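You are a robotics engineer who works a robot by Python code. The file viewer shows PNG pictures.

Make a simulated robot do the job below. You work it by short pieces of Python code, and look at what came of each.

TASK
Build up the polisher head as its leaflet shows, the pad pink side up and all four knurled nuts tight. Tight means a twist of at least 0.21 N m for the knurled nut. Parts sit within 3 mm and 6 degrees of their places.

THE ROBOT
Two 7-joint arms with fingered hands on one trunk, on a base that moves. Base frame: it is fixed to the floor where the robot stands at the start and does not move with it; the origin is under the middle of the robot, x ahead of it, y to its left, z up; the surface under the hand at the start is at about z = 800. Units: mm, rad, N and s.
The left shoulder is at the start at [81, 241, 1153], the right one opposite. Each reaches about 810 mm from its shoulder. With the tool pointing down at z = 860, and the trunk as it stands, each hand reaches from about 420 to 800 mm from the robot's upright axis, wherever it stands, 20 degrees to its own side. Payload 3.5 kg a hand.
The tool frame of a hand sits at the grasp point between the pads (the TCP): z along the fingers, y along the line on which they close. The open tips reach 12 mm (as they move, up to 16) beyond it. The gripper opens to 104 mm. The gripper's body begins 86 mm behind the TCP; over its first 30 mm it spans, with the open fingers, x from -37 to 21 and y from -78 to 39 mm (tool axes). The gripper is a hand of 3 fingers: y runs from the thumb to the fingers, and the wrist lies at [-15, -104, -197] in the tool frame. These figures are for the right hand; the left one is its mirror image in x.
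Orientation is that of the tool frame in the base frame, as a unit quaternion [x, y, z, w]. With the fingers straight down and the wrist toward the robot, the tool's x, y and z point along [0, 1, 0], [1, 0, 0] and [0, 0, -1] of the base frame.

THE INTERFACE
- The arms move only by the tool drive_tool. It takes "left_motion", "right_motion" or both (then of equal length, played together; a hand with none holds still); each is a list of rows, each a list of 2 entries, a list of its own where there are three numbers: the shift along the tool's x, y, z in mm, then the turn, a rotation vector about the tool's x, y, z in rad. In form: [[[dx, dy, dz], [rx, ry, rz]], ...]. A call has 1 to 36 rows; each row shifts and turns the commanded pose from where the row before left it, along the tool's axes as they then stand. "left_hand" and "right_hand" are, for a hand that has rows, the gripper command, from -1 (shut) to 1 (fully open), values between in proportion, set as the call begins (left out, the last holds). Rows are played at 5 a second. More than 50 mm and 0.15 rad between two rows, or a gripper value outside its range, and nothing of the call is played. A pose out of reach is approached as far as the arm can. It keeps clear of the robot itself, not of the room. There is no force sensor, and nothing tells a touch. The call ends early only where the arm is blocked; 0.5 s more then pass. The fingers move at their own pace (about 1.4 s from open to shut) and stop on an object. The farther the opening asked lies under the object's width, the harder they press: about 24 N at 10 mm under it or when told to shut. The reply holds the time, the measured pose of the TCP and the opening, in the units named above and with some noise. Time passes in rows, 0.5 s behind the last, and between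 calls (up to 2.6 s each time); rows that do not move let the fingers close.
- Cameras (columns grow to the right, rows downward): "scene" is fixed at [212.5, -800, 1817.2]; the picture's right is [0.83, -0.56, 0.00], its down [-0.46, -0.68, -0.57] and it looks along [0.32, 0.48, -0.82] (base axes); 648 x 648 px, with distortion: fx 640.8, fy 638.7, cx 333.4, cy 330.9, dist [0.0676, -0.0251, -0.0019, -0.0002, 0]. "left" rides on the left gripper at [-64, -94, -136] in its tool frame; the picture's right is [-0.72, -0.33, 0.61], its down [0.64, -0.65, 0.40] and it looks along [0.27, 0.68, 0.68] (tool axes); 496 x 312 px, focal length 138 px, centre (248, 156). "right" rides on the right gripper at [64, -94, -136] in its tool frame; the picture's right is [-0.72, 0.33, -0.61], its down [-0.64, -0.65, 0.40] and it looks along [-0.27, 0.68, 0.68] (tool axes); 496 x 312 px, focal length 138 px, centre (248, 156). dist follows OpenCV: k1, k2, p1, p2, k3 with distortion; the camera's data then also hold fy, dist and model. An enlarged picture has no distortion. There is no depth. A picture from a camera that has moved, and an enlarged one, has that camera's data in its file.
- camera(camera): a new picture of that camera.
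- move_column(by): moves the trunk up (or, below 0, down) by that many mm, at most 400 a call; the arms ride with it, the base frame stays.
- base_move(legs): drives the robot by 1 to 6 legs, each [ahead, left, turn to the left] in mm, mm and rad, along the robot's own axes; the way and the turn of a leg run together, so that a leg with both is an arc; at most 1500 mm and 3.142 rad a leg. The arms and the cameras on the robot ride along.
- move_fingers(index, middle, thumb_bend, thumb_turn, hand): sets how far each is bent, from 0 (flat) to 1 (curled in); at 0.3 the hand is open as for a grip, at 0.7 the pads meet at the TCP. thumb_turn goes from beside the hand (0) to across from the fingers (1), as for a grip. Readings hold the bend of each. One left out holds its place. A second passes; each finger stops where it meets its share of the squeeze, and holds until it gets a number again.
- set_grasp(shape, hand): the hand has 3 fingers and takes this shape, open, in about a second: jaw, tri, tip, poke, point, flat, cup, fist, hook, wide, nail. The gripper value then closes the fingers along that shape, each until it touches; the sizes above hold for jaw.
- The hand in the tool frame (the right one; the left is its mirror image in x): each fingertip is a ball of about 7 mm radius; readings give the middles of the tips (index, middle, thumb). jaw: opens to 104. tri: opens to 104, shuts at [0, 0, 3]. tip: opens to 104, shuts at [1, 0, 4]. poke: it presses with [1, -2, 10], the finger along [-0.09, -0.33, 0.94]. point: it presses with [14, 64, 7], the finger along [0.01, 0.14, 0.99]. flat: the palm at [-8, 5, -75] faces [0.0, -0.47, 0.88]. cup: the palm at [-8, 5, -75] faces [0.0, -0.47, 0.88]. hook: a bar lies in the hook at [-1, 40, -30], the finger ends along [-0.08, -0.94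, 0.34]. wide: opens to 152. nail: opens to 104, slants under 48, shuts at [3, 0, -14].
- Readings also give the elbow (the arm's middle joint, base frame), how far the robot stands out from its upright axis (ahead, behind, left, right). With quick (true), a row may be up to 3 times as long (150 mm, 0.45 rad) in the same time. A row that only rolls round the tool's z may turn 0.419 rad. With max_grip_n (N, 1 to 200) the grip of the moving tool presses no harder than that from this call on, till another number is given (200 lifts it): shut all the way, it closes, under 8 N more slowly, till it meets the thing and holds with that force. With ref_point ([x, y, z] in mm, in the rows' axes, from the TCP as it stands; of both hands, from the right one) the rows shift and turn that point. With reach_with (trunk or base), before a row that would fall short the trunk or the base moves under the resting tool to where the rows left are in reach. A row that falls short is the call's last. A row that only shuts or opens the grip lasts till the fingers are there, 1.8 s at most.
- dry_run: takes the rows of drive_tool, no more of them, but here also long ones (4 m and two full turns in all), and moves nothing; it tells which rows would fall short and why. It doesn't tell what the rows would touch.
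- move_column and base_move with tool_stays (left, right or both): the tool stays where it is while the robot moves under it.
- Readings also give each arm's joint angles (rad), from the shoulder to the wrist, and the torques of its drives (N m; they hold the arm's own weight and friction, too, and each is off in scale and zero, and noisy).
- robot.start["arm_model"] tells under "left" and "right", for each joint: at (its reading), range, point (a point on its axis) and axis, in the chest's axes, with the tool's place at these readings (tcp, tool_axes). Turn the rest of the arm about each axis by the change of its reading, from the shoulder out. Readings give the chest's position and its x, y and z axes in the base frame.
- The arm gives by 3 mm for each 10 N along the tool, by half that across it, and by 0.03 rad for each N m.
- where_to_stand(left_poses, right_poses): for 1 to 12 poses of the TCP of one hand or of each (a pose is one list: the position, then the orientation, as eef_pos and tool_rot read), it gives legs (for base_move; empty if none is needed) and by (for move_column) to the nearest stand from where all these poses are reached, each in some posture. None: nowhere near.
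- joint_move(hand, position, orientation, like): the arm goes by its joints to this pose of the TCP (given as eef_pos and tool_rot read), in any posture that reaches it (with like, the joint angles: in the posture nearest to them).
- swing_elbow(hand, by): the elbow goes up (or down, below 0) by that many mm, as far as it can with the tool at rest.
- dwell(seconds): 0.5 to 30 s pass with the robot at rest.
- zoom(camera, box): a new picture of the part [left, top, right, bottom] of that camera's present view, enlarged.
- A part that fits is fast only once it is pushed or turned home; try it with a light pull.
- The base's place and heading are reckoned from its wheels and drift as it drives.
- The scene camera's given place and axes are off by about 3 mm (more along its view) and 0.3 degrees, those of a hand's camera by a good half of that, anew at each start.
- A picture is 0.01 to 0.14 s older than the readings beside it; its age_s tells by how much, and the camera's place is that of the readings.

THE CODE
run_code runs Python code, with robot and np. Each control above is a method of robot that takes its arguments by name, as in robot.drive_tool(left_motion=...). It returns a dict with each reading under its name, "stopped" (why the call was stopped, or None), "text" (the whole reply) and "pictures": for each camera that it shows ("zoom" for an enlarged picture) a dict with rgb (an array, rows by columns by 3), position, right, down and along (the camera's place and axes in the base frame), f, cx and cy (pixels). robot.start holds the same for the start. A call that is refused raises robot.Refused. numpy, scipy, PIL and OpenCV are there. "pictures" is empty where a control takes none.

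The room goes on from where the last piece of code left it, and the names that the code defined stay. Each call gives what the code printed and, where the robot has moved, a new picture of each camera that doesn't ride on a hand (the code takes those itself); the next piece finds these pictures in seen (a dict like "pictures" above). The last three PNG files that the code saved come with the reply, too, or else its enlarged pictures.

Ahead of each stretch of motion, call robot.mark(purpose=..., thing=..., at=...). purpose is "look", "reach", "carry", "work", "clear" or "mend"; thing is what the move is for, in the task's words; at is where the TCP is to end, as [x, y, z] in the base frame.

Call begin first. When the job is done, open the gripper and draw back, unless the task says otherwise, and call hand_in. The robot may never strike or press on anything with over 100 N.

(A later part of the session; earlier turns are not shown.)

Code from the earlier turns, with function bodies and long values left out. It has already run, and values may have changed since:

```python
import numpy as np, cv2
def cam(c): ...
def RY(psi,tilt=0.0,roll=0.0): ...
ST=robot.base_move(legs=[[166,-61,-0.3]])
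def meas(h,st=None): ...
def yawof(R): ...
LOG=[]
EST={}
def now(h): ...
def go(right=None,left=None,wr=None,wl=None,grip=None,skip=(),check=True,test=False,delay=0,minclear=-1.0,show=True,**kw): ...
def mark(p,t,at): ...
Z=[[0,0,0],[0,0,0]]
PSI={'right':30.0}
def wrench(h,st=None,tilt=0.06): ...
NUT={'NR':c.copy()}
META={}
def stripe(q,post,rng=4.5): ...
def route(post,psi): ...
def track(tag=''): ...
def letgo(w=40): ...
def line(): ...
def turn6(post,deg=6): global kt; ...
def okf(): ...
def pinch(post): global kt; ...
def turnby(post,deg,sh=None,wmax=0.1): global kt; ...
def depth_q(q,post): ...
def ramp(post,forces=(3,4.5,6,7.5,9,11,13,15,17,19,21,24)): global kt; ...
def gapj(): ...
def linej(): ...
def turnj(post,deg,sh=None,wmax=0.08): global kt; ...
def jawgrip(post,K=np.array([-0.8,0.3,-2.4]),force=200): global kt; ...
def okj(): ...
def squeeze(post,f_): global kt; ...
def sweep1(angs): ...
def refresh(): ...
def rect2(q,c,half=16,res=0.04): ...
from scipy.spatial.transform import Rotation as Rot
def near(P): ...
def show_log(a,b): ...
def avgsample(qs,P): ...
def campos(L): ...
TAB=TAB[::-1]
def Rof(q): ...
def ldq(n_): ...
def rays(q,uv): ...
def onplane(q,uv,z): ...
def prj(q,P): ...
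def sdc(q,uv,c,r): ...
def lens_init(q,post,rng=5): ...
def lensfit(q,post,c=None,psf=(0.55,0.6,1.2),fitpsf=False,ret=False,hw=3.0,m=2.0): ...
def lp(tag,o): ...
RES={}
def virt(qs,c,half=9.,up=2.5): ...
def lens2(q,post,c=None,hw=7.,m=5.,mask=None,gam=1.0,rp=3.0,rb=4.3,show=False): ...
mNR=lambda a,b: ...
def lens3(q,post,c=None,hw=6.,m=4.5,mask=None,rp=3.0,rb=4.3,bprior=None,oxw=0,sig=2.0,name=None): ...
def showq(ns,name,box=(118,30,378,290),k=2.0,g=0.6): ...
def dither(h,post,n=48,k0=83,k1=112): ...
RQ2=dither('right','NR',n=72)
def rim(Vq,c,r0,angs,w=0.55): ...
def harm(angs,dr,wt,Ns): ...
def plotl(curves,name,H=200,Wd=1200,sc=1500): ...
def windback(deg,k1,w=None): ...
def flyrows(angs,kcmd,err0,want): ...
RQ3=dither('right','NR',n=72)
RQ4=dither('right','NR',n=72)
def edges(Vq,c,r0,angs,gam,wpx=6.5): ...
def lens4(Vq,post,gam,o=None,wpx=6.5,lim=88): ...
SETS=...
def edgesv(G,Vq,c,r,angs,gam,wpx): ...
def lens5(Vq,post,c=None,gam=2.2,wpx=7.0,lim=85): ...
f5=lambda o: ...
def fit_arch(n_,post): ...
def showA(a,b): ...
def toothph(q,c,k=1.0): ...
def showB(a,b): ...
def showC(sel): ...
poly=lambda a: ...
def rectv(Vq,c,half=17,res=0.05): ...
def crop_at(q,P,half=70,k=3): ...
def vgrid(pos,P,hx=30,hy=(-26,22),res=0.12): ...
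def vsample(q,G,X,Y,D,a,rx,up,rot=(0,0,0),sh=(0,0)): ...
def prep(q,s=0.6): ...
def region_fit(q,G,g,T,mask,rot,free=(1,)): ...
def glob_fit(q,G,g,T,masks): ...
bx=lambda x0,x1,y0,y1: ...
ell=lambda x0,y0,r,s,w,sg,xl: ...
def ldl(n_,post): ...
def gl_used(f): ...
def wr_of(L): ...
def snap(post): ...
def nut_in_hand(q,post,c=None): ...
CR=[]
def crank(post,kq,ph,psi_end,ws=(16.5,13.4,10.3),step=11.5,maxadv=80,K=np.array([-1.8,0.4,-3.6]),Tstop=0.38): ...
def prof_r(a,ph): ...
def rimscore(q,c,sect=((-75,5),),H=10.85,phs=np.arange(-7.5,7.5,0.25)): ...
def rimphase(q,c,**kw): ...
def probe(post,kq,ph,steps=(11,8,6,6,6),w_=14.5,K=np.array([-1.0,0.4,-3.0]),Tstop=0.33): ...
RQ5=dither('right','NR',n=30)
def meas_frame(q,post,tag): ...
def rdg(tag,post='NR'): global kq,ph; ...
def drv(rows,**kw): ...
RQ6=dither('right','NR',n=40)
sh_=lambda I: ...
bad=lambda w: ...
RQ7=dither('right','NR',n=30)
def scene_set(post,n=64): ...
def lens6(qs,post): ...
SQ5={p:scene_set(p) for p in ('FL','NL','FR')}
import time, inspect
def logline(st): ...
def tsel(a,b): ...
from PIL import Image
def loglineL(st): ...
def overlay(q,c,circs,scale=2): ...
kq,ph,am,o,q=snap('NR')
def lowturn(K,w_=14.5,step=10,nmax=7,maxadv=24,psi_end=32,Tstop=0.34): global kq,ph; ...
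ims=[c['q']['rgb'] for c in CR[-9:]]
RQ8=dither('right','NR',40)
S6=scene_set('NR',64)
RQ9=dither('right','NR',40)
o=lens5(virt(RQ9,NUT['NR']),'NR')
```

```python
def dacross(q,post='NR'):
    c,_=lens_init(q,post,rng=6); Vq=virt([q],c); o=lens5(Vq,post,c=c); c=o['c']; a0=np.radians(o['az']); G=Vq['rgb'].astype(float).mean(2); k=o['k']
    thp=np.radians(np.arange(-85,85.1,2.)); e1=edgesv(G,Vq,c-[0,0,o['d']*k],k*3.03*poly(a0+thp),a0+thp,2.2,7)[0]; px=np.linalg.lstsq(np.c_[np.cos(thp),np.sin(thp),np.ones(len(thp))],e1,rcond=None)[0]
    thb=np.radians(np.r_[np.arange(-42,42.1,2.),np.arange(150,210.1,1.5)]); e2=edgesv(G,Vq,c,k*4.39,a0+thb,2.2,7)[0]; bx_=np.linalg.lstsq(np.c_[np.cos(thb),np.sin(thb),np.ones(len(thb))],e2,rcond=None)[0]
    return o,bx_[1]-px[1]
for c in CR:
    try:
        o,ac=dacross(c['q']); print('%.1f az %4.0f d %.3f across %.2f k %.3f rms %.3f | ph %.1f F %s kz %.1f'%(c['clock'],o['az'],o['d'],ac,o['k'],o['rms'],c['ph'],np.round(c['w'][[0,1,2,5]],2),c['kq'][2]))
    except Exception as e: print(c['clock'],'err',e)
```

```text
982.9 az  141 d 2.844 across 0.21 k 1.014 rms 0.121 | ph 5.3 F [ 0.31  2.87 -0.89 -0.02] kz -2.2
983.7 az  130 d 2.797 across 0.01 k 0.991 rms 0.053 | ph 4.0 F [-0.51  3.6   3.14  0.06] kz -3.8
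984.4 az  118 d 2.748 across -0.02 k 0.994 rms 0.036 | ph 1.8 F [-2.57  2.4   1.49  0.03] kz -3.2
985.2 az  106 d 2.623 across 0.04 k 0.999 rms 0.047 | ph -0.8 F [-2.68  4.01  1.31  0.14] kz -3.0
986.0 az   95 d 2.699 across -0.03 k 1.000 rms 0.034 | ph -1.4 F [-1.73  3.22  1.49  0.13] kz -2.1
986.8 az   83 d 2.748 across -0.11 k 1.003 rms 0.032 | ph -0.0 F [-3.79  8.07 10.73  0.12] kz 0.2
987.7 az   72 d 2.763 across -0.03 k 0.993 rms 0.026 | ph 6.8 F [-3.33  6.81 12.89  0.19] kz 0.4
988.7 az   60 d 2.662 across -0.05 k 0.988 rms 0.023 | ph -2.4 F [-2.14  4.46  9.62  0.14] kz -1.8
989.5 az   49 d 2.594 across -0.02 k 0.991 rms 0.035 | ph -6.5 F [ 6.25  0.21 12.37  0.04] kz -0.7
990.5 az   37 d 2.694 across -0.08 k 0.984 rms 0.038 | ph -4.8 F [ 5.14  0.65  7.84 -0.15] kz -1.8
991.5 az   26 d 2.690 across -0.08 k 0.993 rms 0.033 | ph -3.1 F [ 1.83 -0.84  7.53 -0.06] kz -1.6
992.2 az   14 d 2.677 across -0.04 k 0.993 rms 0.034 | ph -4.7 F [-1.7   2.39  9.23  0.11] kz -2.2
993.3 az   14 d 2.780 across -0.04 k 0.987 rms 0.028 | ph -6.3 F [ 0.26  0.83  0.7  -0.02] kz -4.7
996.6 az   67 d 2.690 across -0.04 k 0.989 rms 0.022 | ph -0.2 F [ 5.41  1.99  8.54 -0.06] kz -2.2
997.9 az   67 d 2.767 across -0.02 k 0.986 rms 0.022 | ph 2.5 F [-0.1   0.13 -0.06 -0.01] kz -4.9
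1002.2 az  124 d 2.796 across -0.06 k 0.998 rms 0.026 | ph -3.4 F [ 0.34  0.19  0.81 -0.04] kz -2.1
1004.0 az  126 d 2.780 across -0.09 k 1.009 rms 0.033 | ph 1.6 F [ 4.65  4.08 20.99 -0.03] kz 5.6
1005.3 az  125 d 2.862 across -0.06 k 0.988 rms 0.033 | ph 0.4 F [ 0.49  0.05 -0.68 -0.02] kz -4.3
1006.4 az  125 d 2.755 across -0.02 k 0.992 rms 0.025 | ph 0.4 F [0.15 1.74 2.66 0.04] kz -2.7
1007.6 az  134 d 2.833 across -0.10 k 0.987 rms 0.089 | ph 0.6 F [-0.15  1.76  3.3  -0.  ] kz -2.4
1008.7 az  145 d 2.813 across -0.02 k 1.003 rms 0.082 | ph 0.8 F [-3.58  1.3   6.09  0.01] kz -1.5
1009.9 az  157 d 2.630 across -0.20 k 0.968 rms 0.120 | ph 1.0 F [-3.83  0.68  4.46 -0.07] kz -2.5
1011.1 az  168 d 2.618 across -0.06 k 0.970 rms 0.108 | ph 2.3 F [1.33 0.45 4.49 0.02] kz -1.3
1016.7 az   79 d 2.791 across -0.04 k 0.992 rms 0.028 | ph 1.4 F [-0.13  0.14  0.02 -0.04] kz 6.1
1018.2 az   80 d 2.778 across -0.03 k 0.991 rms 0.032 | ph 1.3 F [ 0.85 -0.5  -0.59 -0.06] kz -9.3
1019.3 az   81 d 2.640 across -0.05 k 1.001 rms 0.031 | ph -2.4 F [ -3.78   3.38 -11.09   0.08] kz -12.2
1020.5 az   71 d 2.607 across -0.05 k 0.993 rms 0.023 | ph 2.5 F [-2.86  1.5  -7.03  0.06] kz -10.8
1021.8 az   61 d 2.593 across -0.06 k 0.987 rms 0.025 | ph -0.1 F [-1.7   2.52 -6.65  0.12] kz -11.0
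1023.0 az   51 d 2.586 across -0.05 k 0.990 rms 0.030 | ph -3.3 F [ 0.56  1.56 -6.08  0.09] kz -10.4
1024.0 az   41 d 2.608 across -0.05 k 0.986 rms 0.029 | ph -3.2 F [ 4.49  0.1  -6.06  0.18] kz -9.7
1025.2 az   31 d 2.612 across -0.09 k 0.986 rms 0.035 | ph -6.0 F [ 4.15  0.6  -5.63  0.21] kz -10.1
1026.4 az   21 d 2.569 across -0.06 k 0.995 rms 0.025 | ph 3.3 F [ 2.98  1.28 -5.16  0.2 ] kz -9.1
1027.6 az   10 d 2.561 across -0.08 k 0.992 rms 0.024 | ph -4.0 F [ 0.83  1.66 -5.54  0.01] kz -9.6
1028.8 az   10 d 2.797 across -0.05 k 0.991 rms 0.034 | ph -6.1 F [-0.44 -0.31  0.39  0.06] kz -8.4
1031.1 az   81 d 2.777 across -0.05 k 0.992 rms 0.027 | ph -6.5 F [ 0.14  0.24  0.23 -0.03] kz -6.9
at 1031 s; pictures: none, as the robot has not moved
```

```python
refresh()
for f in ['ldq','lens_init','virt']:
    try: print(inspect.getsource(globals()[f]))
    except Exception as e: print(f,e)
ks=sorted(META); print(len(ks),ks[0],ks[-1]); print(META[ks[0]]); print(META[ks[-1]])
print(type(TAB),len(TAB)); print(TAB[:3] if isinstance(TAB,list) else list(TAB.items())[:3])
print(type(RES),len(RES)); print(str(RES)[:600])
```

```text
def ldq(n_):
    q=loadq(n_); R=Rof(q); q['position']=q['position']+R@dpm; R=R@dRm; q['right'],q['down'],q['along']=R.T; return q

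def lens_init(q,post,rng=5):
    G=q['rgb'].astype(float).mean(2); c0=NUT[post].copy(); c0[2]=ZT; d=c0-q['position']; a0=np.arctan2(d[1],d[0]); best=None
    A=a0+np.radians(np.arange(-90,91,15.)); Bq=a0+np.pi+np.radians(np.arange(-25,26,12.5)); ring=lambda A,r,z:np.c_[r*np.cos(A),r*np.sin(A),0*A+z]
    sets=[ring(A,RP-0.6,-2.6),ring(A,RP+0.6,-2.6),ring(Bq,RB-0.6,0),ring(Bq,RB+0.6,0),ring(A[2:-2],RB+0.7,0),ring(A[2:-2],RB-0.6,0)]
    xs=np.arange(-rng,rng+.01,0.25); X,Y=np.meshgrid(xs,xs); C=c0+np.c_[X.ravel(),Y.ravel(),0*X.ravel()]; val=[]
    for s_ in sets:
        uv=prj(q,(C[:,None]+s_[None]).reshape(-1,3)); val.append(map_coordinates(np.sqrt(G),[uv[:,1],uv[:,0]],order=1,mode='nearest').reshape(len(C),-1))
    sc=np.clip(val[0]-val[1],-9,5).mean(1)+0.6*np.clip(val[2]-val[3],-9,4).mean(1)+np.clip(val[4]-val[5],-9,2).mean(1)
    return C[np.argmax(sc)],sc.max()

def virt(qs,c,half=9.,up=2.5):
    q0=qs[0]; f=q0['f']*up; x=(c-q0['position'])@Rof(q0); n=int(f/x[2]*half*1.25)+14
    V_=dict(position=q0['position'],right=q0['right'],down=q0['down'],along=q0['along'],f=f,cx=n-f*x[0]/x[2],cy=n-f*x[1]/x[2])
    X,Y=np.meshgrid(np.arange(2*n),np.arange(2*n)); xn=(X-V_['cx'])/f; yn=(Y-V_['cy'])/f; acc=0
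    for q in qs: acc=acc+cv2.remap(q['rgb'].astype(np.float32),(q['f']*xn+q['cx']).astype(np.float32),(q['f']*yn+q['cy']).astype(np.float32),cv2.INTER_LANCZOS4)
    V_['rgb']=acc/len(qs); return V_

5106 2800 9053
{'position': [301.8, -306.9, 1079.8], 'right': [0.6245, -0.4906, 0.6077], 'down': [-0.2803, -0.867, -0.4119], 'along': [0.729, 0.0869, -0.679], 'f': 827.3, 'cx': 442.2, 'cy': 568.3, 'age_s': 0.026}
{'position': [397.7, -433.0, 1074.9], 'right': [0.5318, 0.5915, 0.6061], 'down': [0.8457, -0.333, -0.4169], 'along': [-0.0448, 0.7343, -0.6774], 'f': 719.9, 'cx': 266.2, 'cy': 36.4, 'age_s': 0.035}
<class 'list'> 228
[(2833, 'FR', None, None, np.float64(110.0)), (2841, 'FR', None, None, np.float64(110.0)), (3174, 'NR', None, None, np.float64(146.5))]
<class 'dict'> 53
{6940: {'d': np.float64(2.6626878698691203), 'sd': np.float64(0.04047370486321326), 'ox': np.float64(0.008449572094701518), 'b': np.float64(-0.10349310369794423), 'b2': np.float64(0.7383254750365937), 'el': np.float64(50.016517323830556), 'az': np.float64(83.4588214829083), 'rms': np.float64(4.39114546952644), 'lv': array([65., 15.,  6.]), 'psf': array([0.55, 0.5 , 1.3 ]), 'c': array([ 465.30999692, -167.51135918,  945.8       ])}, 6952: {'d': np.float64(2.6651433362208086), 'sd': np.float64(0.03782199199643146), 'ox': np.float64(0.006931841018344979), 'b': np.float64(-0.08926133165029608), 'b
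at 1031 s; pictures: none, as the robot has not moved
```

```python
t0=time.time()
lc=[];
for st in LOG:
    if 'right_eef_pos' not in st: continue
    P=np.array(st['right_eef_pos']); R=Rot.from_quat(st['right_tool_rot']).as_matrix(); lc.append((st['clock'],P+R@np.array([64,-94,-136.]),R@np.array([-0.27,0.68,0.68]),st))
LCP=np.array([l[1] for l in lc]); LCA=np.array([l[2] for l in lc])
cands=[]
for n_ in sorted(META):
    m=META[n_]; p=np.array(m['position']); a=np.array(m['along'])
    if m['f']>1300 or m['f']<400: continue
    dd=np.linalg.norm(LCP-p,axis=1)+100*np.linalg.norm(LCA/np.linalg.norm(LCA,axis=1)[:,None]-a/np.linalg.norm(a),axis=1)
    if dd.min()>8: continue
    post=min(NUT,key=lambda k:np.linalg.norm(NUT[k]-(p+a*160)))
    v=NUT[post]-p; 
    if np.linalg.norm(v)>200: continue
    u_=m['cx']+m['f']*(v@m['right'])/(v@a); v_=m['cy']+m['f']*(v@m['down'])/(v@a)
    if not(40<u_<456 and 40<v_<272): continue
    cands.append((n_,post,p,dd))
print(len(cands))
# thin out long runs
keep=[]; run=0
for i,c in enumerate(cands):
    run=run+1 if i and c[0]-cands[i-1][0]==1 else 0
    if run==0: keep.append(c)
print(len(keep),time.time()-t0)
OUT=[]
for n_,post,p,dd in keep:
    try:
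        q=ldq(n_); c,_=lens_init(q,post,rng=6); o=lens5(virt([q],c),post,c=c)
        OUT.append(dict(n=n_,post=post,d=o['d'],k=o['k'],rms=o['rms'],az=o['az'],dd=dd))
    except Exception as e: pass
print(len(OUT),time.time()-t0)
```

```text
884
319 1.1356737613677979
319 41.1808295249939
at 1031 s; pictures: none, as the robot has not moved
```

```python
# monotonic match
D_=np.array([o['dd'] for o in OUT]); D_=np.minimum(D_,15); n,m=D_.shape
C=np.zeros((n,m)); B=np.zeros((n,m),int); C[0]=D_[0]
for i in range(1,n):
    best=np.inf; bj=0
    for j in range(m):
        if C[i-1,j]+0.3<best: cur,cj=C[i-1,j]+0.3,j
        else: cur,cj=best,bj
        C[i,j]=cur+D_[i,j]; B[i,j]=cj
        if C[i-1,j]<best: best,bj=C[i-1,j],j
j=int(np.argmin(C[-1])); path=[j]
for i in range(n-1,0,-1): j=B[i,j]; path.append(j)
path=path[::-1]
lines=[]
for o,j in zip(OUT,path):
    st=lc[j][3]; t=st['right_fingertips']; g=(t[0][1]+t[1][1])/2-t[2][1]-15; o['clock']=st['clock']; o['gap']=g; o['w']=st['right_gripper_width']
    if o['rms']<0.075 and abs(o['k']-1)<0.035 and st['clock']<980:
        w=wrench('right',st)[0]; lines.append('%d %.0f %s az%4.0f w%3.0f g%3.0f Fz%3.0f T%5.2f d %.2f (%.2f)'%(o['n'],st['clock'],o['post'],o['az'],o['w'],g,w[2],w[5],o['d'],o['rms']))
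print(len(lines)); print('\n'.join(lines))
```

```text
NL az  41 w 12 g 15 Fz  6 T-0.10 d 2.79 (0.03)
5237 597 NL az  41 w 12 g 15 Fz  6 T-0.10 d 2.79 (0.03)
5247 599 NL az   5 w 11 g 16 Fz -0 T 0.14 d 2.79 (0.03)
5254 599 NL az   6 w 11 g 16 Fz -0 T 0.14 d 2.76 (0.04)
5260 599 NL az   5 w 11 g 16 Fz -0 T 0.14 d 2.78 (0.03)
5271 600 NL az  -8 w 11 g 16 Fz -1 T 0.11 d 2.77 (0.03)
5278 600 NL az  -8 w 11 g 16 Fz -1 T 0.11 d 2.76 (0.03)
5284 600 NL az  -8 w 11 g 16 Fz -1 T 0.11 d 2.78 (0.03)
5296 601 NL az  -8 w 11 g 16 Fz  0 T 0.09 d 2.77 (0.03)
5298 601 NL az  -8 w 11 g 14 Fz  3 T-0.09 d 2.75 (0.04)
5331 606 NL az  37 w 45 g 46 Fz  1 T 0.01 d 2.83 (0.03)
5342 606 NL az  37 w 45 g 46 Fz  1 T 0.01 d 2.83 (0.03)
5356 606 NL az  37 w 45 g 46 Fz  1 T 0.01 d 2.84 (0.03)
5369 606 NL az  37 w 45 g 46 Fz  1 T 0.01 d 2.83 (0.03)
5378 606 NL az  36 w 45 g 46 Fz -0 T 0.02 d 2.81 (0.03)
5387 606 NL az  36 w 45 g 46 Fz -0 T 0.02 d 2.76 (0.02)
5397 610 NL az  24 w 18 g 18 Fz  0 T 0.22 d 2.76 (0.03)
5404 611 NL az  12 w 18 g 19 Fz -0 T 0.27 d 2.76 (0.04)
5412 612 NL az   1 w 16 g 13 Fz  1 T 0.26 d 2.71 (0.04)
5424 617 NL az  25 w 21 g 20 Fz -0 T 0.07 d 2.83 (0.03)
5435 617 NL az  25 w 21 g 20 Fz -0 T 0.07 d 2.71 (0.03)
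5443 618 NL az   9 w 16 g 14 Fz -2 T 0.22 d 2.71 (0.04)
5457 621 NL az  31 w 47 g 46 Fz -1 T 0.13 d 2.82 (0.03)
5470 623 NL az  31 w 22 g 18 Fz  0 T-0.02 d 2.69 (0.03)
5478 624 NL az   7 w 15 g 10 Fz  2 T 0.04 d 2.68 (0.03)
5495 628 FL az  29 w 47 g 46 Fz -1 T 0.04 d 2.85 (0.03)
5515 629 FL az  28 w 47 g 46 Fz -0 T-0.06 d 2.83 (0.03)
5530 630 FL az  27 w 47 g 46 Fz  1 T 0.00 d 2.84 (0.03)
5563 634 FL az  27 w 46 g 46 Fz -1 T-0.09 d 2.81 (0.03)
5581 636 FL az  27 w 12 g 12 Fz  9 T-0.12 d 2.84 (0.07)
5601 640 FL az  40 w 45 g 46 Fz -0 T-0.06 d 2.81 (0.03)
5667 651 FL az  40 w 38 g 40 Fz  0 T 0.00 d 2.82 (0.03)
5693 652 FL az  40 w 21 g 16 Fz  4 T-0.08 d 2.78 (0.03)
5712 652 FL az  40 w 21 g 16 Fz  4 T-0.08 d 2.78 (0.03)
5729 654 FL az  26 w 19 g 21 Fz  4 T-0.05 d 2.75 (0.03)
5750 655 FL az  26 w 18 g 21 Fz  4 T-0.05 d 2.76 (0.03)
5766 659 FL az  12 w 18 g 21 Fz  2 T 0.03 d 2.79 (0.03)
5778 665 FL az  -2 w 18 g 22 Fz  3 T-0.04 d 2.80 (0.03)
5795 668 FL az -12 w 18 g 22 Fz  2 T-0.08 d 2.78 (0.04)
5806 671 FL az -22 w 18 g 14 Fz  4 T-0.08 d 2.77 (0.04)
5816 671 FL az -22 w 18 g 14 Fz  4 T-0.08 d 2.73 (0.03)
5826 673 FL az -31 w 18 g 18 Fz  3 T 0.01 d 2.78 (0.04)
5835 674 FL az -41 w 19 g 17 Fz  4 T 0.06 d 2.79 (0.03)
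5845 675 FL az -51 w 15 g 18 Fz  5 T 0.04 d 2.71 (0.07)
5855 677 FL az -51 w 15 g 17 Fz  4 T 0.05 d 2.77 (0.06)
5901 688 FL az -71 w 40 g 44 Fz  0 T-0.00 d 2.79 (0.06)
5917 689 FL az -71 w 40 g 44 Fz -0 T 0.00 d 2.78 (0.06)
5939 694 FL az  66 w 40 g 44 Fz -0 T 0.07 d 2.79 (0.03)
5958 694 FL az  65 w 40 g 44 Fz -1 T 0.07 d 2.77 (0.03)
5989 703 FL az  66 w 33 g 32 Fz -0 T-0.06 d 2.81 (0.04)
6005 709 FL az  66 w 14 g 20 Fz  6 T 0.01 d 2.82 (0.04)
6033 710 FL az  66 w 14 g 20 Fz  5 T 0.05 d 2.80 (0.04)
6050 724 FL az  56 w 14 g 17 Fz 10 T 0.06 d 2.80 (0.03)
6068 726 FL az  46 w 14 g 17 Fz 10 T 0.02 d 2.76 (0.03)
6086 726 FL az  46 w 14 g 17 Fz 10 T 0.02 d 2.78 (0.04)
6110 726 FL az  46 w 14 g 17 Fz 10 T 0.02 d 2.76 (0.03)
6130 764 FL az  47 w 32 g 35 Fz  1 T-0.01 d 2.79 (0.03)
6149 764 FL az  47 w 32 g 35 Fz  1 T-0.01 d 2.80 (0.03)
6175 765 FL az  46 w 32 g 35 Fz -1 T 0.05 d 2.78 (0.03)
6246 782 FL az  -8 w 41 g 41 Fz  0 T-0.05 d 2.83 (0.03)
6261 783 FL az  -8 w 41 g 41 Fz  0 T-0.02 d 2.81 (0.03)
6304 788 FL az  -7 w 19 g 22 Fz  0 T-0.04 d 2.84 (0.03)
6314 788 FL az  -7 w 19 g 22 Fz  0 T-0.04 d 2.84 (0.03)
6335 791 FL az  37 w 42 g 27 Fz -0 T 0.05 d 2.86 (0.03)
6357 794 FL az  38 w 22 g 12 Fz -2 T 0.05 d 2.84 (0.04)
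6377 795 FL az  28 w 21 g 11 Fz -3 T 0.06 d 2.85 (0.04)
6396 797 FL az  18 w 18 g  8 Fz  6 T-0.07 d 2.87 (0.05)
6418 800 FL az  35 w 35 g 20 Fz -0 T 0.02 d 2.86 (0.04)
6441 801 FL az  35 w 35 g 20 Fz  0 T-0.01 d 2.83 (0.04)
6487 801 FL az  35 w 35 g 20 Fz -0 T 0.00 d 2.84 (0.04)
6508 804 FL az  34 w 20 g  8 Fz  4 T-0.01 d 2.84 (0.03)
6537 804 FL az  34 w 18 g  8 Fz  5 T-0.04 d 2.88 (0.03)
6557 805 FL az  34 w 18 g  8 Fz  3 T-0.01 d 2.87 (0.03)
6572 807 FL az  30 w 34 g 20 Fz  0 T 0.09 d 2.87 (0.04)
6588 808 FL az  30 w 24 g 12 Fz -0 T 0.05 d 2.87 (0.05)
6604 808 FL az  31 w 24 g 12 Fz -0 T 0.05 d 2.92 (0.05)
6619 810 FL az  25 w 22 g 10 Fz -0 T 0.12 d 2.88 (0.06)
6636 811 FL az  18 w 22 g 10 Fz -2 T 0.22 d 2.84 (0.04)
6652 812 FL az  13 w 23 g 10 Fz -2 T 0.14 d 2.80 (0.04)
6665 814 FL az   7 w 21 g 10 Fz -4 T 0.18 d 2.80 (0.04)
6681 816 FL az   1 w 22 g 11 Fz -3 T 0.29 d 2.77 (0.03)
6692 816 FL az  -4 w 23 g 10 Fz -3 T 0.28 d 2.75 (0.04)
6704 817 FL az -11 w 23 g 10 Fz -5 T 0.32 d 2.80 (0.04)
6713 818 FL az -17 w 19 g  6 Fz -4 T 0.16 d 2.70 (0.05)
6727 822 FL az -17 w 46 g 29 Fz -0 T-0.01 d 2.86 (0.04)
6741 822 FL az -17 w 46 g 29 Fz  0 T-0.02 d 2.85 (0.04)
6758 827 NL az  42 w 46 g 29 Fz  0 T 0.02 d 2.85 (0.04)
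6774 828 NL az  42 w 46 g 29 Fz -0 T 0.02 d 2.84 (0.04)
6791 830 NL az  41 w 40 g 25 Fz  1 T 0.05 d 2.89 (0.04)
6801 832 NL az  36 w 36 g 21 Fz  0 T-0.05 d 2.85 (0.05)
6811 835 NL az  36 w 40 g 25 Fz -0 T-0.02 d 2.86 (0.05)
6854 845 NL az  69 w 35 g 22 Fz -1 T-0.02 d 2.77 (0.07)
6951 856 NL az  83 w 37 g 21 Fz -0 T-0.02 d 2.88 (0.05)
6984 859 NR az  78 w 42 g 27 Fz -0 T 0.00 d 2.81 (0.07)
7015 869 NR az  78 w 92 g 99 Fz  0 T-0.03 d 2.84 (0.03)
7027 874 NR az 107 w 45 g 45 Fz -0 T 0.08 d 2.78 (0.04)
7043 876 NR az 106 w 46 g 46 Fz  0 T-0.02 d 2.71 (0.04)
7052 880 NR az  95 w 41 g 43 Fz -0 T 0.01 d 2.82 (0.04)
7125 889 NR az 131 w 17 g 18 Fz -1 T 0.12 d 2.98 (0.07)
7136 891 NR az 120 w 42 g 43 Fz -0 T-0.02 d 2.96 (0.06)
7145 891 NR az 120 w 42 g 43 Fz -0 T-0.02 d 2.83 (0.04)
7194 900 FR az  65 w 43 g 45 Fz  0 T 0.01 d 2.76 (0.03)
7205 901 FR az  66 w 43 g 45 Fz -0 T-0.08 d 2.66 (0.03)
7213 905 FR az  55 w 18 g 20 Fz  3 T 0.06 d 2.67 (0.03)
7221 908 FR az  45 w 42 g 42 Fz -0 T-0.04 d 2.79 (0.03)
7232 910 FR az  46 w 21 g 21 Fz -1 T-0.05 d 2.80 (0.02)
7242 914 FR az  45 w 19 g 19 Fz -1 T-0.03 d 2.70 (0.03)
7249 916 FR az  34 w 18 g 19 Fz -1 T 0.06 d 2.72 (0.04)
7258 918 FR az  26 w 16 g 17 Fz -4 T 0.28 d 2.69 (0.03)
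7267 918 FR az  18 w 16 g 18 Fz -3 T 0.40 d 2.71 (0.03)
7279 918 FR az  18 w 16 g 18 Fz -3 T 0.40 d 2.81 (0.03)
7309 925 FL az  47 w 44 g 44 Fz  1 T-0.01 d 2.79 (0.03)
7332 926 FL az  46 w 44 g 44 Fz  1 T-0.06 d 2.66 (0.03)
7350 929 FL az  33 w 21 g 20 Fz  0 T 0.09 d 2.68 (0.02)
7368 932 FL az  25 w 20 g 20 Fz -3 T 0.35 d 2.67 (0.02)
7386 933 FL az  19 w 19 g 19 Fz  1 T 0.43 d 2.67 (0.03)
7401 934 FL az  18 w 43 g 46 Fz -1 T-0.03 d 2.80 (0.03)
7420 938 NL az  72 w 43 g 44 Fz -1 T-0.00 d 2.89 (0.03)
7433 941 NL az  71 w 19 g 20 Fz -0 T-0.03 d 2.85 (0.03)
7442 943 NL az  59 w 17 g 20 Fz  0 T 0.01 d 2.87 (0.03)
7453 944 NL az  49 w 17 g 20 Fz -1 T 0.14 d 2.81 (0.03)
7464 945 NL az  39 w 17 g 20 Fz -0 T 0.22 d 2.79 (0.03)
7476 946 NL az  29 w 16 g 20 Fz -2 T 0.34 d 2.77 (0.04)
7487 948 NL az  23 w 15 g 20 Fz -2 T 0.28 d 2.77 (0.04)
7498 949 NL az  23 w 44 g 45 Fz  1 T 0.02 d 2.84 (0.03)
7582 963 NR az  68 w 43 g 44 Fz  0 T-0.11 d 2.79 (0.03)
7588 963 NR az  68 w 43 g 44 Fz  0 T-0.11 d 2.77 (0.03)
7600 963 NR az  68 w 43 g 44 Fz  0 T-0.11 d 2.78 (0.02)
7617 963 NR az  68 w 43 g 44 Fz  0 T-0.11 d 2.78 (0.02)
7622 963 NR az  68 w 43 g 44 Fz  0 T-0.11 d 2.78 (0.02)
7795 963 NR az  68 w 43 g 44 Fz  0 T-0.11 d 2.79 (0.03)
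7831 963 NR az  68 w 43 g 44 Fz  0 T-0.11 d 2.79 (0.02)
7837 966 NR az  49 w 41 g 44 Fz -0 T-0.05 d 2.70 (0.05)
7839 966 NR az  49 w 41 g 44 Fz -0 T-0.05 d 2.72 (0.05)
7851 966 NR az  49 w 41 g 44 Fz -0 T-0.05 d 2.74 (0.05)
7853 966 NR az  49 w 41 g 44 Fz -0 T-0.05 d 2.74 (0.05)
7934 969 NR az 104 w 42 g 43 Fz  1 T-0.05 d 2.72 (0.04)
7940 970 NR az  49 w 19 g 19 Fz  0 T 0.03 d 2.72 (0.05)
7942 970 NR az  49 w 19 g 19 Fz  0 T 0.03 d 2.65 (0.05)
7954 970 NR az  49 w 19 g 19 Fz  0 T 0.03 d 2.69 (0.05)
7956 970 NR az  49 w 19 g 19 Fz  0 T 0.03 d 2.68 (0.05)
8036 973 NR az  38 w 42 g 44 Fz  0 T 0.00 d 2.78 (0.03)
8050 973 NR az  38 w 42 g 44 Fz  0 T 0.00 d 2.80 (0.03)
at 1031 s; pictures: none, as the robot has not moved
```

```python
S7={}
for post in ('NL','FL','FR'):
    S7[post]=scene_set(post,48); o=lens6(S7[post],post); o0=lens6(SQ5[post],post); print(post,'now',f5(o),'ph %.1f'%o['ph'],'| before d %.3f ph %.1f'%(o0['d'],o0['ph']))
for st in LOG:
    if 936<st['clock']<951: 
        P,R=meas('right',st); print(st['clock'],st['right_eef_pos'],'%.0f'%yawof(R),(P+R@np.array([-0.8,0.3,-2.9])).round(1))
for st in LOG:
    if 949<st['clock']<957: print(st['clock'],st['right_eef_pos'])
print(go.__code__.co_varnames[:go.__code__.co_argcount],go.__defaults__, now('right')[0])
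Image.fromarray(np.hstack([S7['NL'][0]['rgb'],S7['FL'][0]['rgb']]).astype(np.uint8)).save('/tmp/a8.png')
```

```text
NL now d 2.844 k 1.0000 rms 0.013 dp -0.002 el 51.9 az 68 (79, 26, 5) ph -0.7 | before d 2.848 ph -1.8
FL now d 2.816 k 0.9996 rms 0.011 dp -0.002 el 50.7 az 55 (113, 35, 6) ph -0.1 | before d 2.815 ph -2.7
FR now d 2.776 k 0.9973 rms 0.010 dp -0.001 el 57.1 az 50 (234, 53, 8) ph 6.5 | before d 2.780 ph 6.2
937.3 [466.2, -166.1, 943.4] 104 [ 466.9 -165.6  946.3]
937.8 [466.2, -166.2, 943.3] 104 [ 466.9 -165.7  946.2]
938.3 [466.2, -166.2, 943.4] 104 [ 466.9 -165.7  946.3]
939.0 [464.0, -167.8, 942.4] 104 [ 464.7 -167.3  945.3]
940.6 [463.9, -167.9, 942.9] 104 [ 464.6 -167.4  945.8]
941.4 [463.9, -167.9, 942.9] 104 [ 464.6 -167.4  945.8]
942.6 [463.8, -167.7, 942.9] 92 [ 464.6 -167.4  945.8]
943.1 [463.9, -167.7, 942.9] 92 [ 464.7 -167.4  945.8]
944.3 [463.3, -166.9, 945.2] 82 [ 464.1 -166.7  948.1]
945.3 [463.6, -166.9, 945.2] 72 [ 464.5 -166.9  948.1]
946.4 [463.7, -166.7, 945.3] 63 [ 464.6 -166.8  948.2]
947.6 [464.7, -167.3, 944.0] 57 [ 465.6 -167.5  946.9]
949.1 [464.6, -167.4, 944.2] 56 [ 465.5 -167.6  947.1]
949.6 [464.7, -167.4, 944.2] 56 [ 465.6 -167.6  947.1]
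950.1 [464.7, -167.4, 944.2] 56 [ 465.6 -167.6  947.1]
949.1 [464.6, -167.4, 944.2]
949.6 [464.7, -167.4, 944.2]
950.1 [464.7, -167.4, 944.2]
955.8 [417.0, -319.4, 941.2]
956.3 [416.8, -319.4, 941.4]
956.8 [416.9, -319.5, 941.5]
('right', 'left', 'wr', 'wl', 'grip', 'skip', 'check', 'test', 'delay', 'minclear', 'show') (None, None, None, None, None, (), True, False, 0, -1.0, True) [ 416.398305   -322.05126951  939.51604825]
at 1031 s; pictures: a8.png
```

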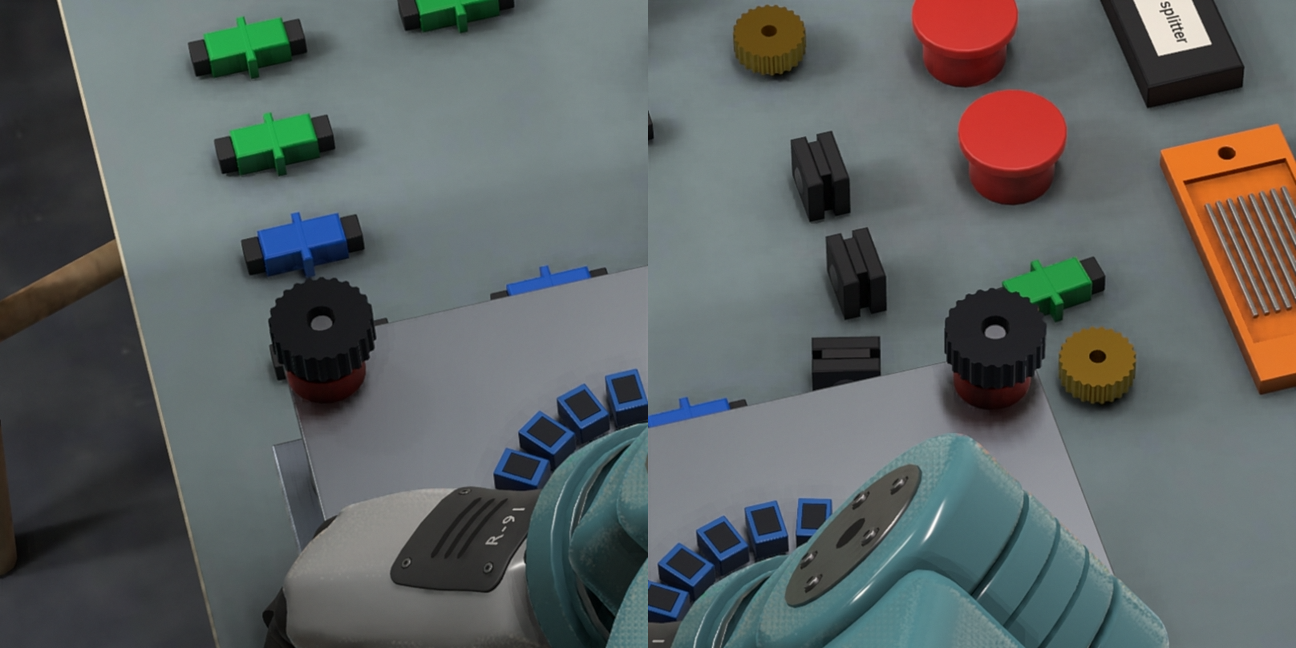

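```python
P,R=now('right'); R=RY(114); KN=np.array([-1.2,0.4,-5.0]); tgt=np.array([464.6,-167.4,945.8])-R@KN
mark('reach','knurled nut',tgt)
go(right=[(np.array([P[0],P[1],976.]),R,14,12),(np.array([tgt[0],tgt[1],976.]),R,32,12),(tgt+[0,0,10],R,12,0),(tgt,R,6,0)],wr=44)
PSI['right']=114; EST.pop('right',None)
rdg('NL',post='NL'); print(ST['right_eef_pos'])
Image.fromarray(CR[-1]['q']['rgb'].astype(np.uint8)).resize((992,624)).save('/tmp/a5.png')
```

```text
right rows 12 clear 7.5 nNR @0
right at [ 464.1 -168.1  940. ] err [ 0.4  0.2 -0.8] [ 0.06  0.25 -0.23] w 43.0 stopped None
NL t1033.9 psi 114 w43.0 gap 43.8 I6,29 M-10,29 T-0.7,-30 F 0.0 0.2 1.0 T 0.08 | k [ 0.1  0.2 -6.7] ph -0.6(3.9) dph +5.9 d 2.82(0.03)
[464.1, -168.1, 940.0]
at 1034 s; pictures: scene, a5.png
```

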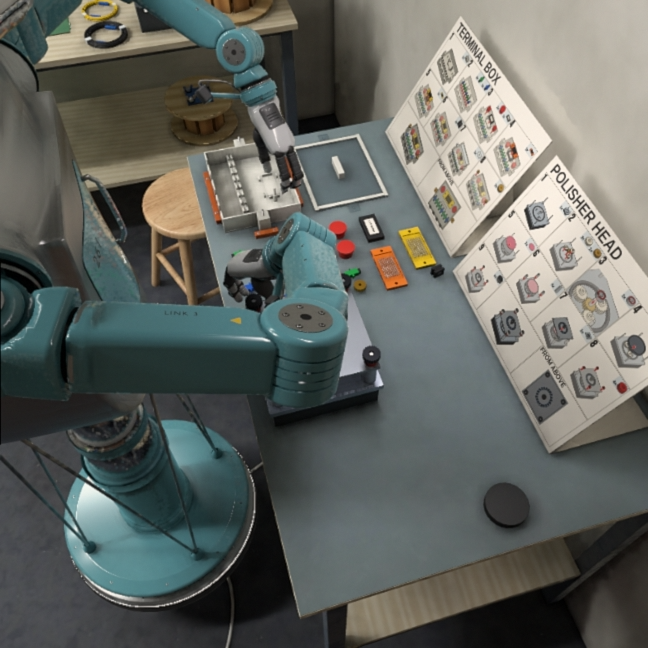

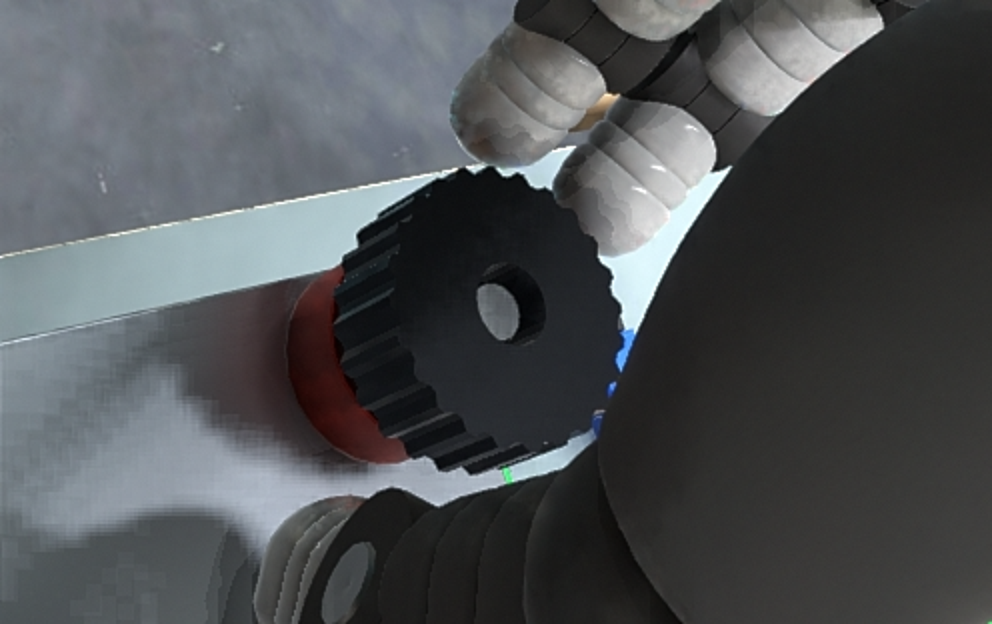

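```python
def nip(post,K,w_=14.5,steps=(10,8,8,8,8,8,8),maxadv=16,psi_end=32,Tstop=0.36):
    global kq,ph
    tot=0
    def rd(tag,lo_):
        nonlocal tot
        p0=ph; w=rdg(tag,post=post); adv=((p0-ph)-lo_)%15+lo_; tot+=adv; print('      adv %.1f tot %.1f z %.1f'%(adv,tot,ST['right_eef_pos'][2])); return w,adv
    d=0.9*(kq-K); mark('work','knurled nut',now('right')[0]+now('right')[1]@d)
    r=drv([[d.tolist(),[0,0,0]],Z,Z],right_hand=-1+2*w_/104,max_grip_n=200); why='steps done'; Ts=[]; slow=0
    try:
        w,adv=rd('grip',-7.5)
        for s_ in steps:
            if r['stopped']: why='blocked'; break
            if gapj()<9 or abs(w[2])>15 or np.hypot(w[0],w[1])>13: why='pads slid'; break
            if PSI['right']-s_<psi_end: why='range'; break
            sh=np.clip(0.2*(kq-K)*[1,1,0]-np.array([0.14,0.14,0.0])*w[:3],-0.7,0.7); a=float(np.radians(s_))
            r=drv([[sh.tolist(),[0,0,a/2]],[[0,0,0],[0,0,a/2]]],ref_point=[float(kq[0]),float(kq[1]),0.]); PSI['right']-=s_
            w,adv=rd('turn',-(15-s_)/2-1); Ts.append(w[5])
            if len(Ts)>1 and tot>=7 and (Ts[-1]>=Tstop and Ts[-2]>=0.27 or Ts[-1]>=Tstop+0.08): why='twist shown'; break
            if len(Ts)>2 and min(Ts[-2:])>=Tstop: why='twist held'; break
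            if tot>=maxadv and Ts[-1]>0.2: why='advance reached'; break
            slow=slow+1 if (adv<1.5 and Ts[-1]<0.2) else 0
            if slow>=4: why='stalled'; break
    finally:
        letgo(42)
    print(why); rd('open',-7.5); return tot
n0=len(CR); tot=nip('NL',np.array([-1.2,0.4,-6.2]))
ims=[c['q']['rgb'] for c in CR[n0:]]
while len(ims)<9: ims.append(ims[-1]*0)
Image.fromarray(np.vstack([np.hstack(ims[i:i+3]) for i in (0,3,6)]).astype(np.uint8)).save('/tmp/a6.png')
```

```text
grip t1035.0 psi 114 w18.1 gap 13.0 I5,15 M-10,12 T-0.4,-14 F 6.3 -0.3 7.5 T -0.03 | k [ 1.1  0.9 -3.8] ph 2.3(1.6) dph +2.8 d 2.76(0.04)
      adv -2.8 tot -2.8 z 943.4
turn t1036.2 psi 104 w12.7 gap 17.3 I6,15 M-11,14 T-2.6,-18 F 5.3 -3.5 4.3 T 0.04 | k [-0.4  1.3 -1.9] ph -0.1(2.3) dph -2.3 d 2.80(0.03)
      adv 2.3 tot -0.5 z 943.8
turn t1037.5 psi 96 w13.4 gap 17.5 I7,15 M-11,13 T-3.3,-19 F 5.5 -2.1 7.2 T 0.07 | k [-0.4  0.3 -2.9] ph -7.1(2.6) dph -7.1 d 2.78(0.03)
      adv 7.1 tot 6.6 z 942.6
turn t1038.7 psi 88 w14.6 gap 17.6 I7,15 M-11,15 T-5.0,-18 F 1.9 -1.4 9.7 T 0.09 | k [-0.4  0.5 -1.6] ph 3.1(2.3) dph -4.8 d 2.79(0.03)
      adv 4.8 tot 11.3 z 945.0
turn t1040.1 psi 80 w15.1 gap 15.9 I7,16 M-12,13 T-3.3,-16 F 4.7 1.0 9.3 T 0.17 | k [ 1.4  0.1 -3.6] ph 0.4(2.9) dph -2.7 d 2.78(0.03)
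      adv 2.7 tot 14.1 z 943.7
turn t1041.3 psi 72 w16.5 gap 15.7 I7,15 M-12,15 T0.9,-16 F -1.4 3.4 13.1 T -0.12 | k [-1.6  1.  -2.3] ph 1.4(2.0) dph +1.0 d 2.76(0.03)
      adv -1.0 tot 13.0 z 944.0
turn t1042.4 psi 64 w16.5 gap 17.2 I8,15 M-12,15 T-1.4,-17 F 0.1 1.2 12.2 T -0.04 | k [-1.   0.7 -2.4] ph 2.2(2.5) dph +0.8 d 2.79(0.04)
      adv -0.8 tot 12.2 z 944.2
turn t1043.7 psi 56 w17.8 gap 16.4 I6,16 M-11,12 T-1.4,-17 F 5.1 2.0 14.0 T -0.07 | k [ 2.2 -0.1 -2.1] ph 4.2(2.1) dph +2.0 d 2.76(0.06)
      adv -2.0 tot 10.2 z 945.4
steps done
open t1044.8 psi 56 w42.2 gap 41.5 I6,28 M-11,28 T0.1,-29 F -0.1 0.5 0.5 T 0.01 | k [-1.   0.7 -6.4] ph 5.4(2.0) dph +1.2 d 2.82(0.03)
      adv -1.2 tot 9.0 z 940.6
at 1045 s; pictures: scene, a6.png
```

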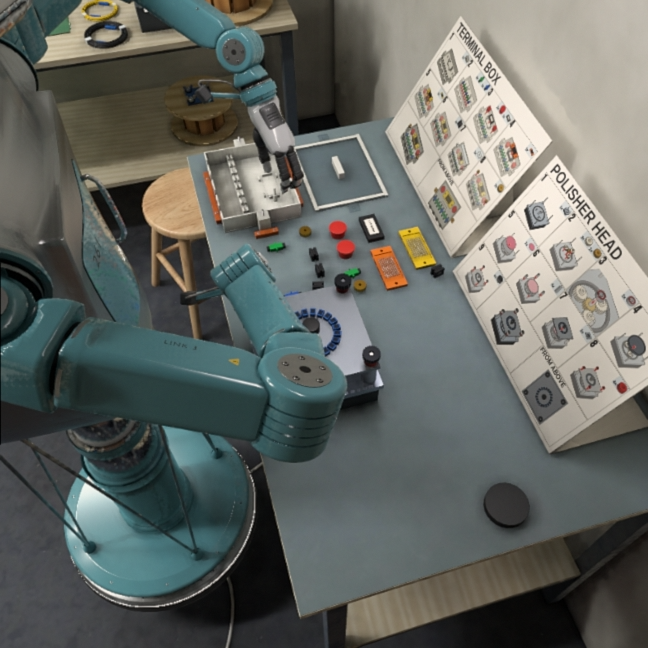

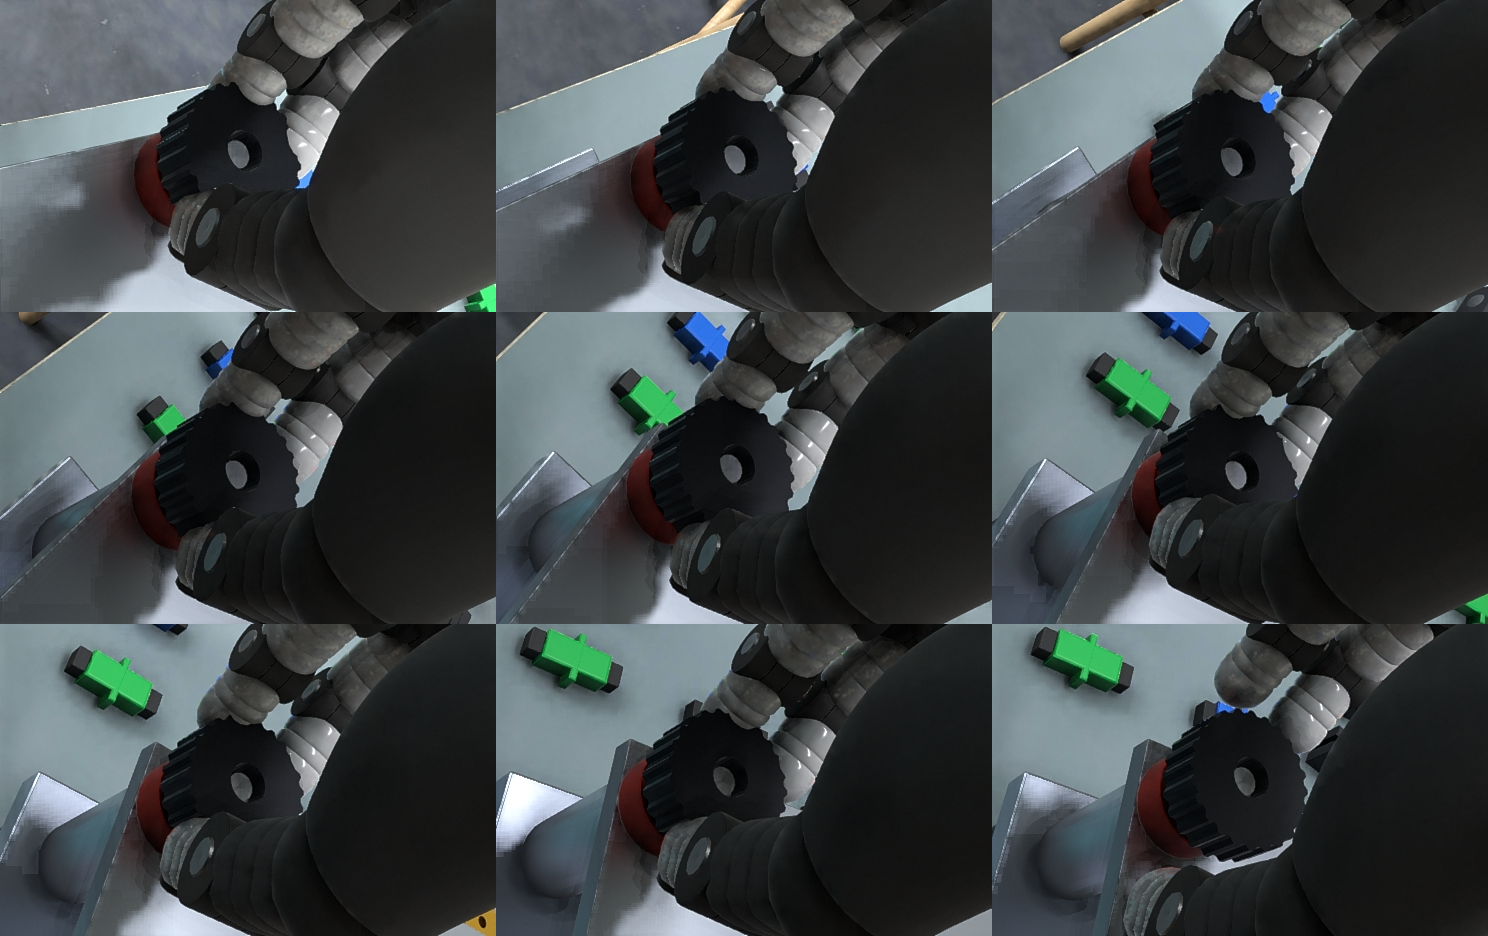

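```python
kt=kq.copy(); windback(58,np.array([-1.4,0.4,-8.8]),w=41); rdg('back',post='NL')
ps=cam('scene'); S8={}
for post in ('NL','NR','FR','FL'):
    try:
        S8[post]=scene_set(post,40); o=lens6(S8[post],post); print(post,'now',f5(o),'ph %.1f'%o['ph'])
    except Exception as e: print(post,e)
track('chk')
Image.fromarray(np.vstack([np.hstack([S8['NL'][0]['rgb'],S8['FL'][0]['rgb']]),np.hstack([S8['NR'][0]['rgb'],S8['FR'][0]['rgb']])]).astype(np.uint8)).save('/tmp/a8.png')
```

```text
None
back t1046.8 psi 114 w42.2 gap 40.8 I6,28 M-11,28 T0.4,-28 F 0.3 -0.4 -0.7 T -0.10 | k [-2.2  1.  -6.5] ph 5.4(3.1) dph -0.1 d 2.80(0.03)
NL now d 2.861 k 1.0024 rms 0.016 dp -0.005 el 51.9 az 68 (60, 11, 3) ph 5.3
NR now d 1.994 k 1.0424 rms 0.361 dp -0.053 el 59.0 az 67 (36, 40, 24) ph 0.9
FR now d 2.774 k 0.9976 rms 0.010 dp -0.000 el 57.1 az 50 (234, 53, 8) ph 7.2
FL now d 2.832 k 1.0003 rms 0.063 dp 0.005 el 50.7 az 55 (118, 36, 8) ph 3.2
left tcp [638.1  36.8 984.5] read [637.6  35.4 985.7] yaw -85.5
chk 1046.8 NL 0.9(2.4,49) NR 2.4(0.3,7) FR 2.2(1.3,44) FL 1.1(1.3,50)
at 1047 s; pictures: scene, a8.png
```

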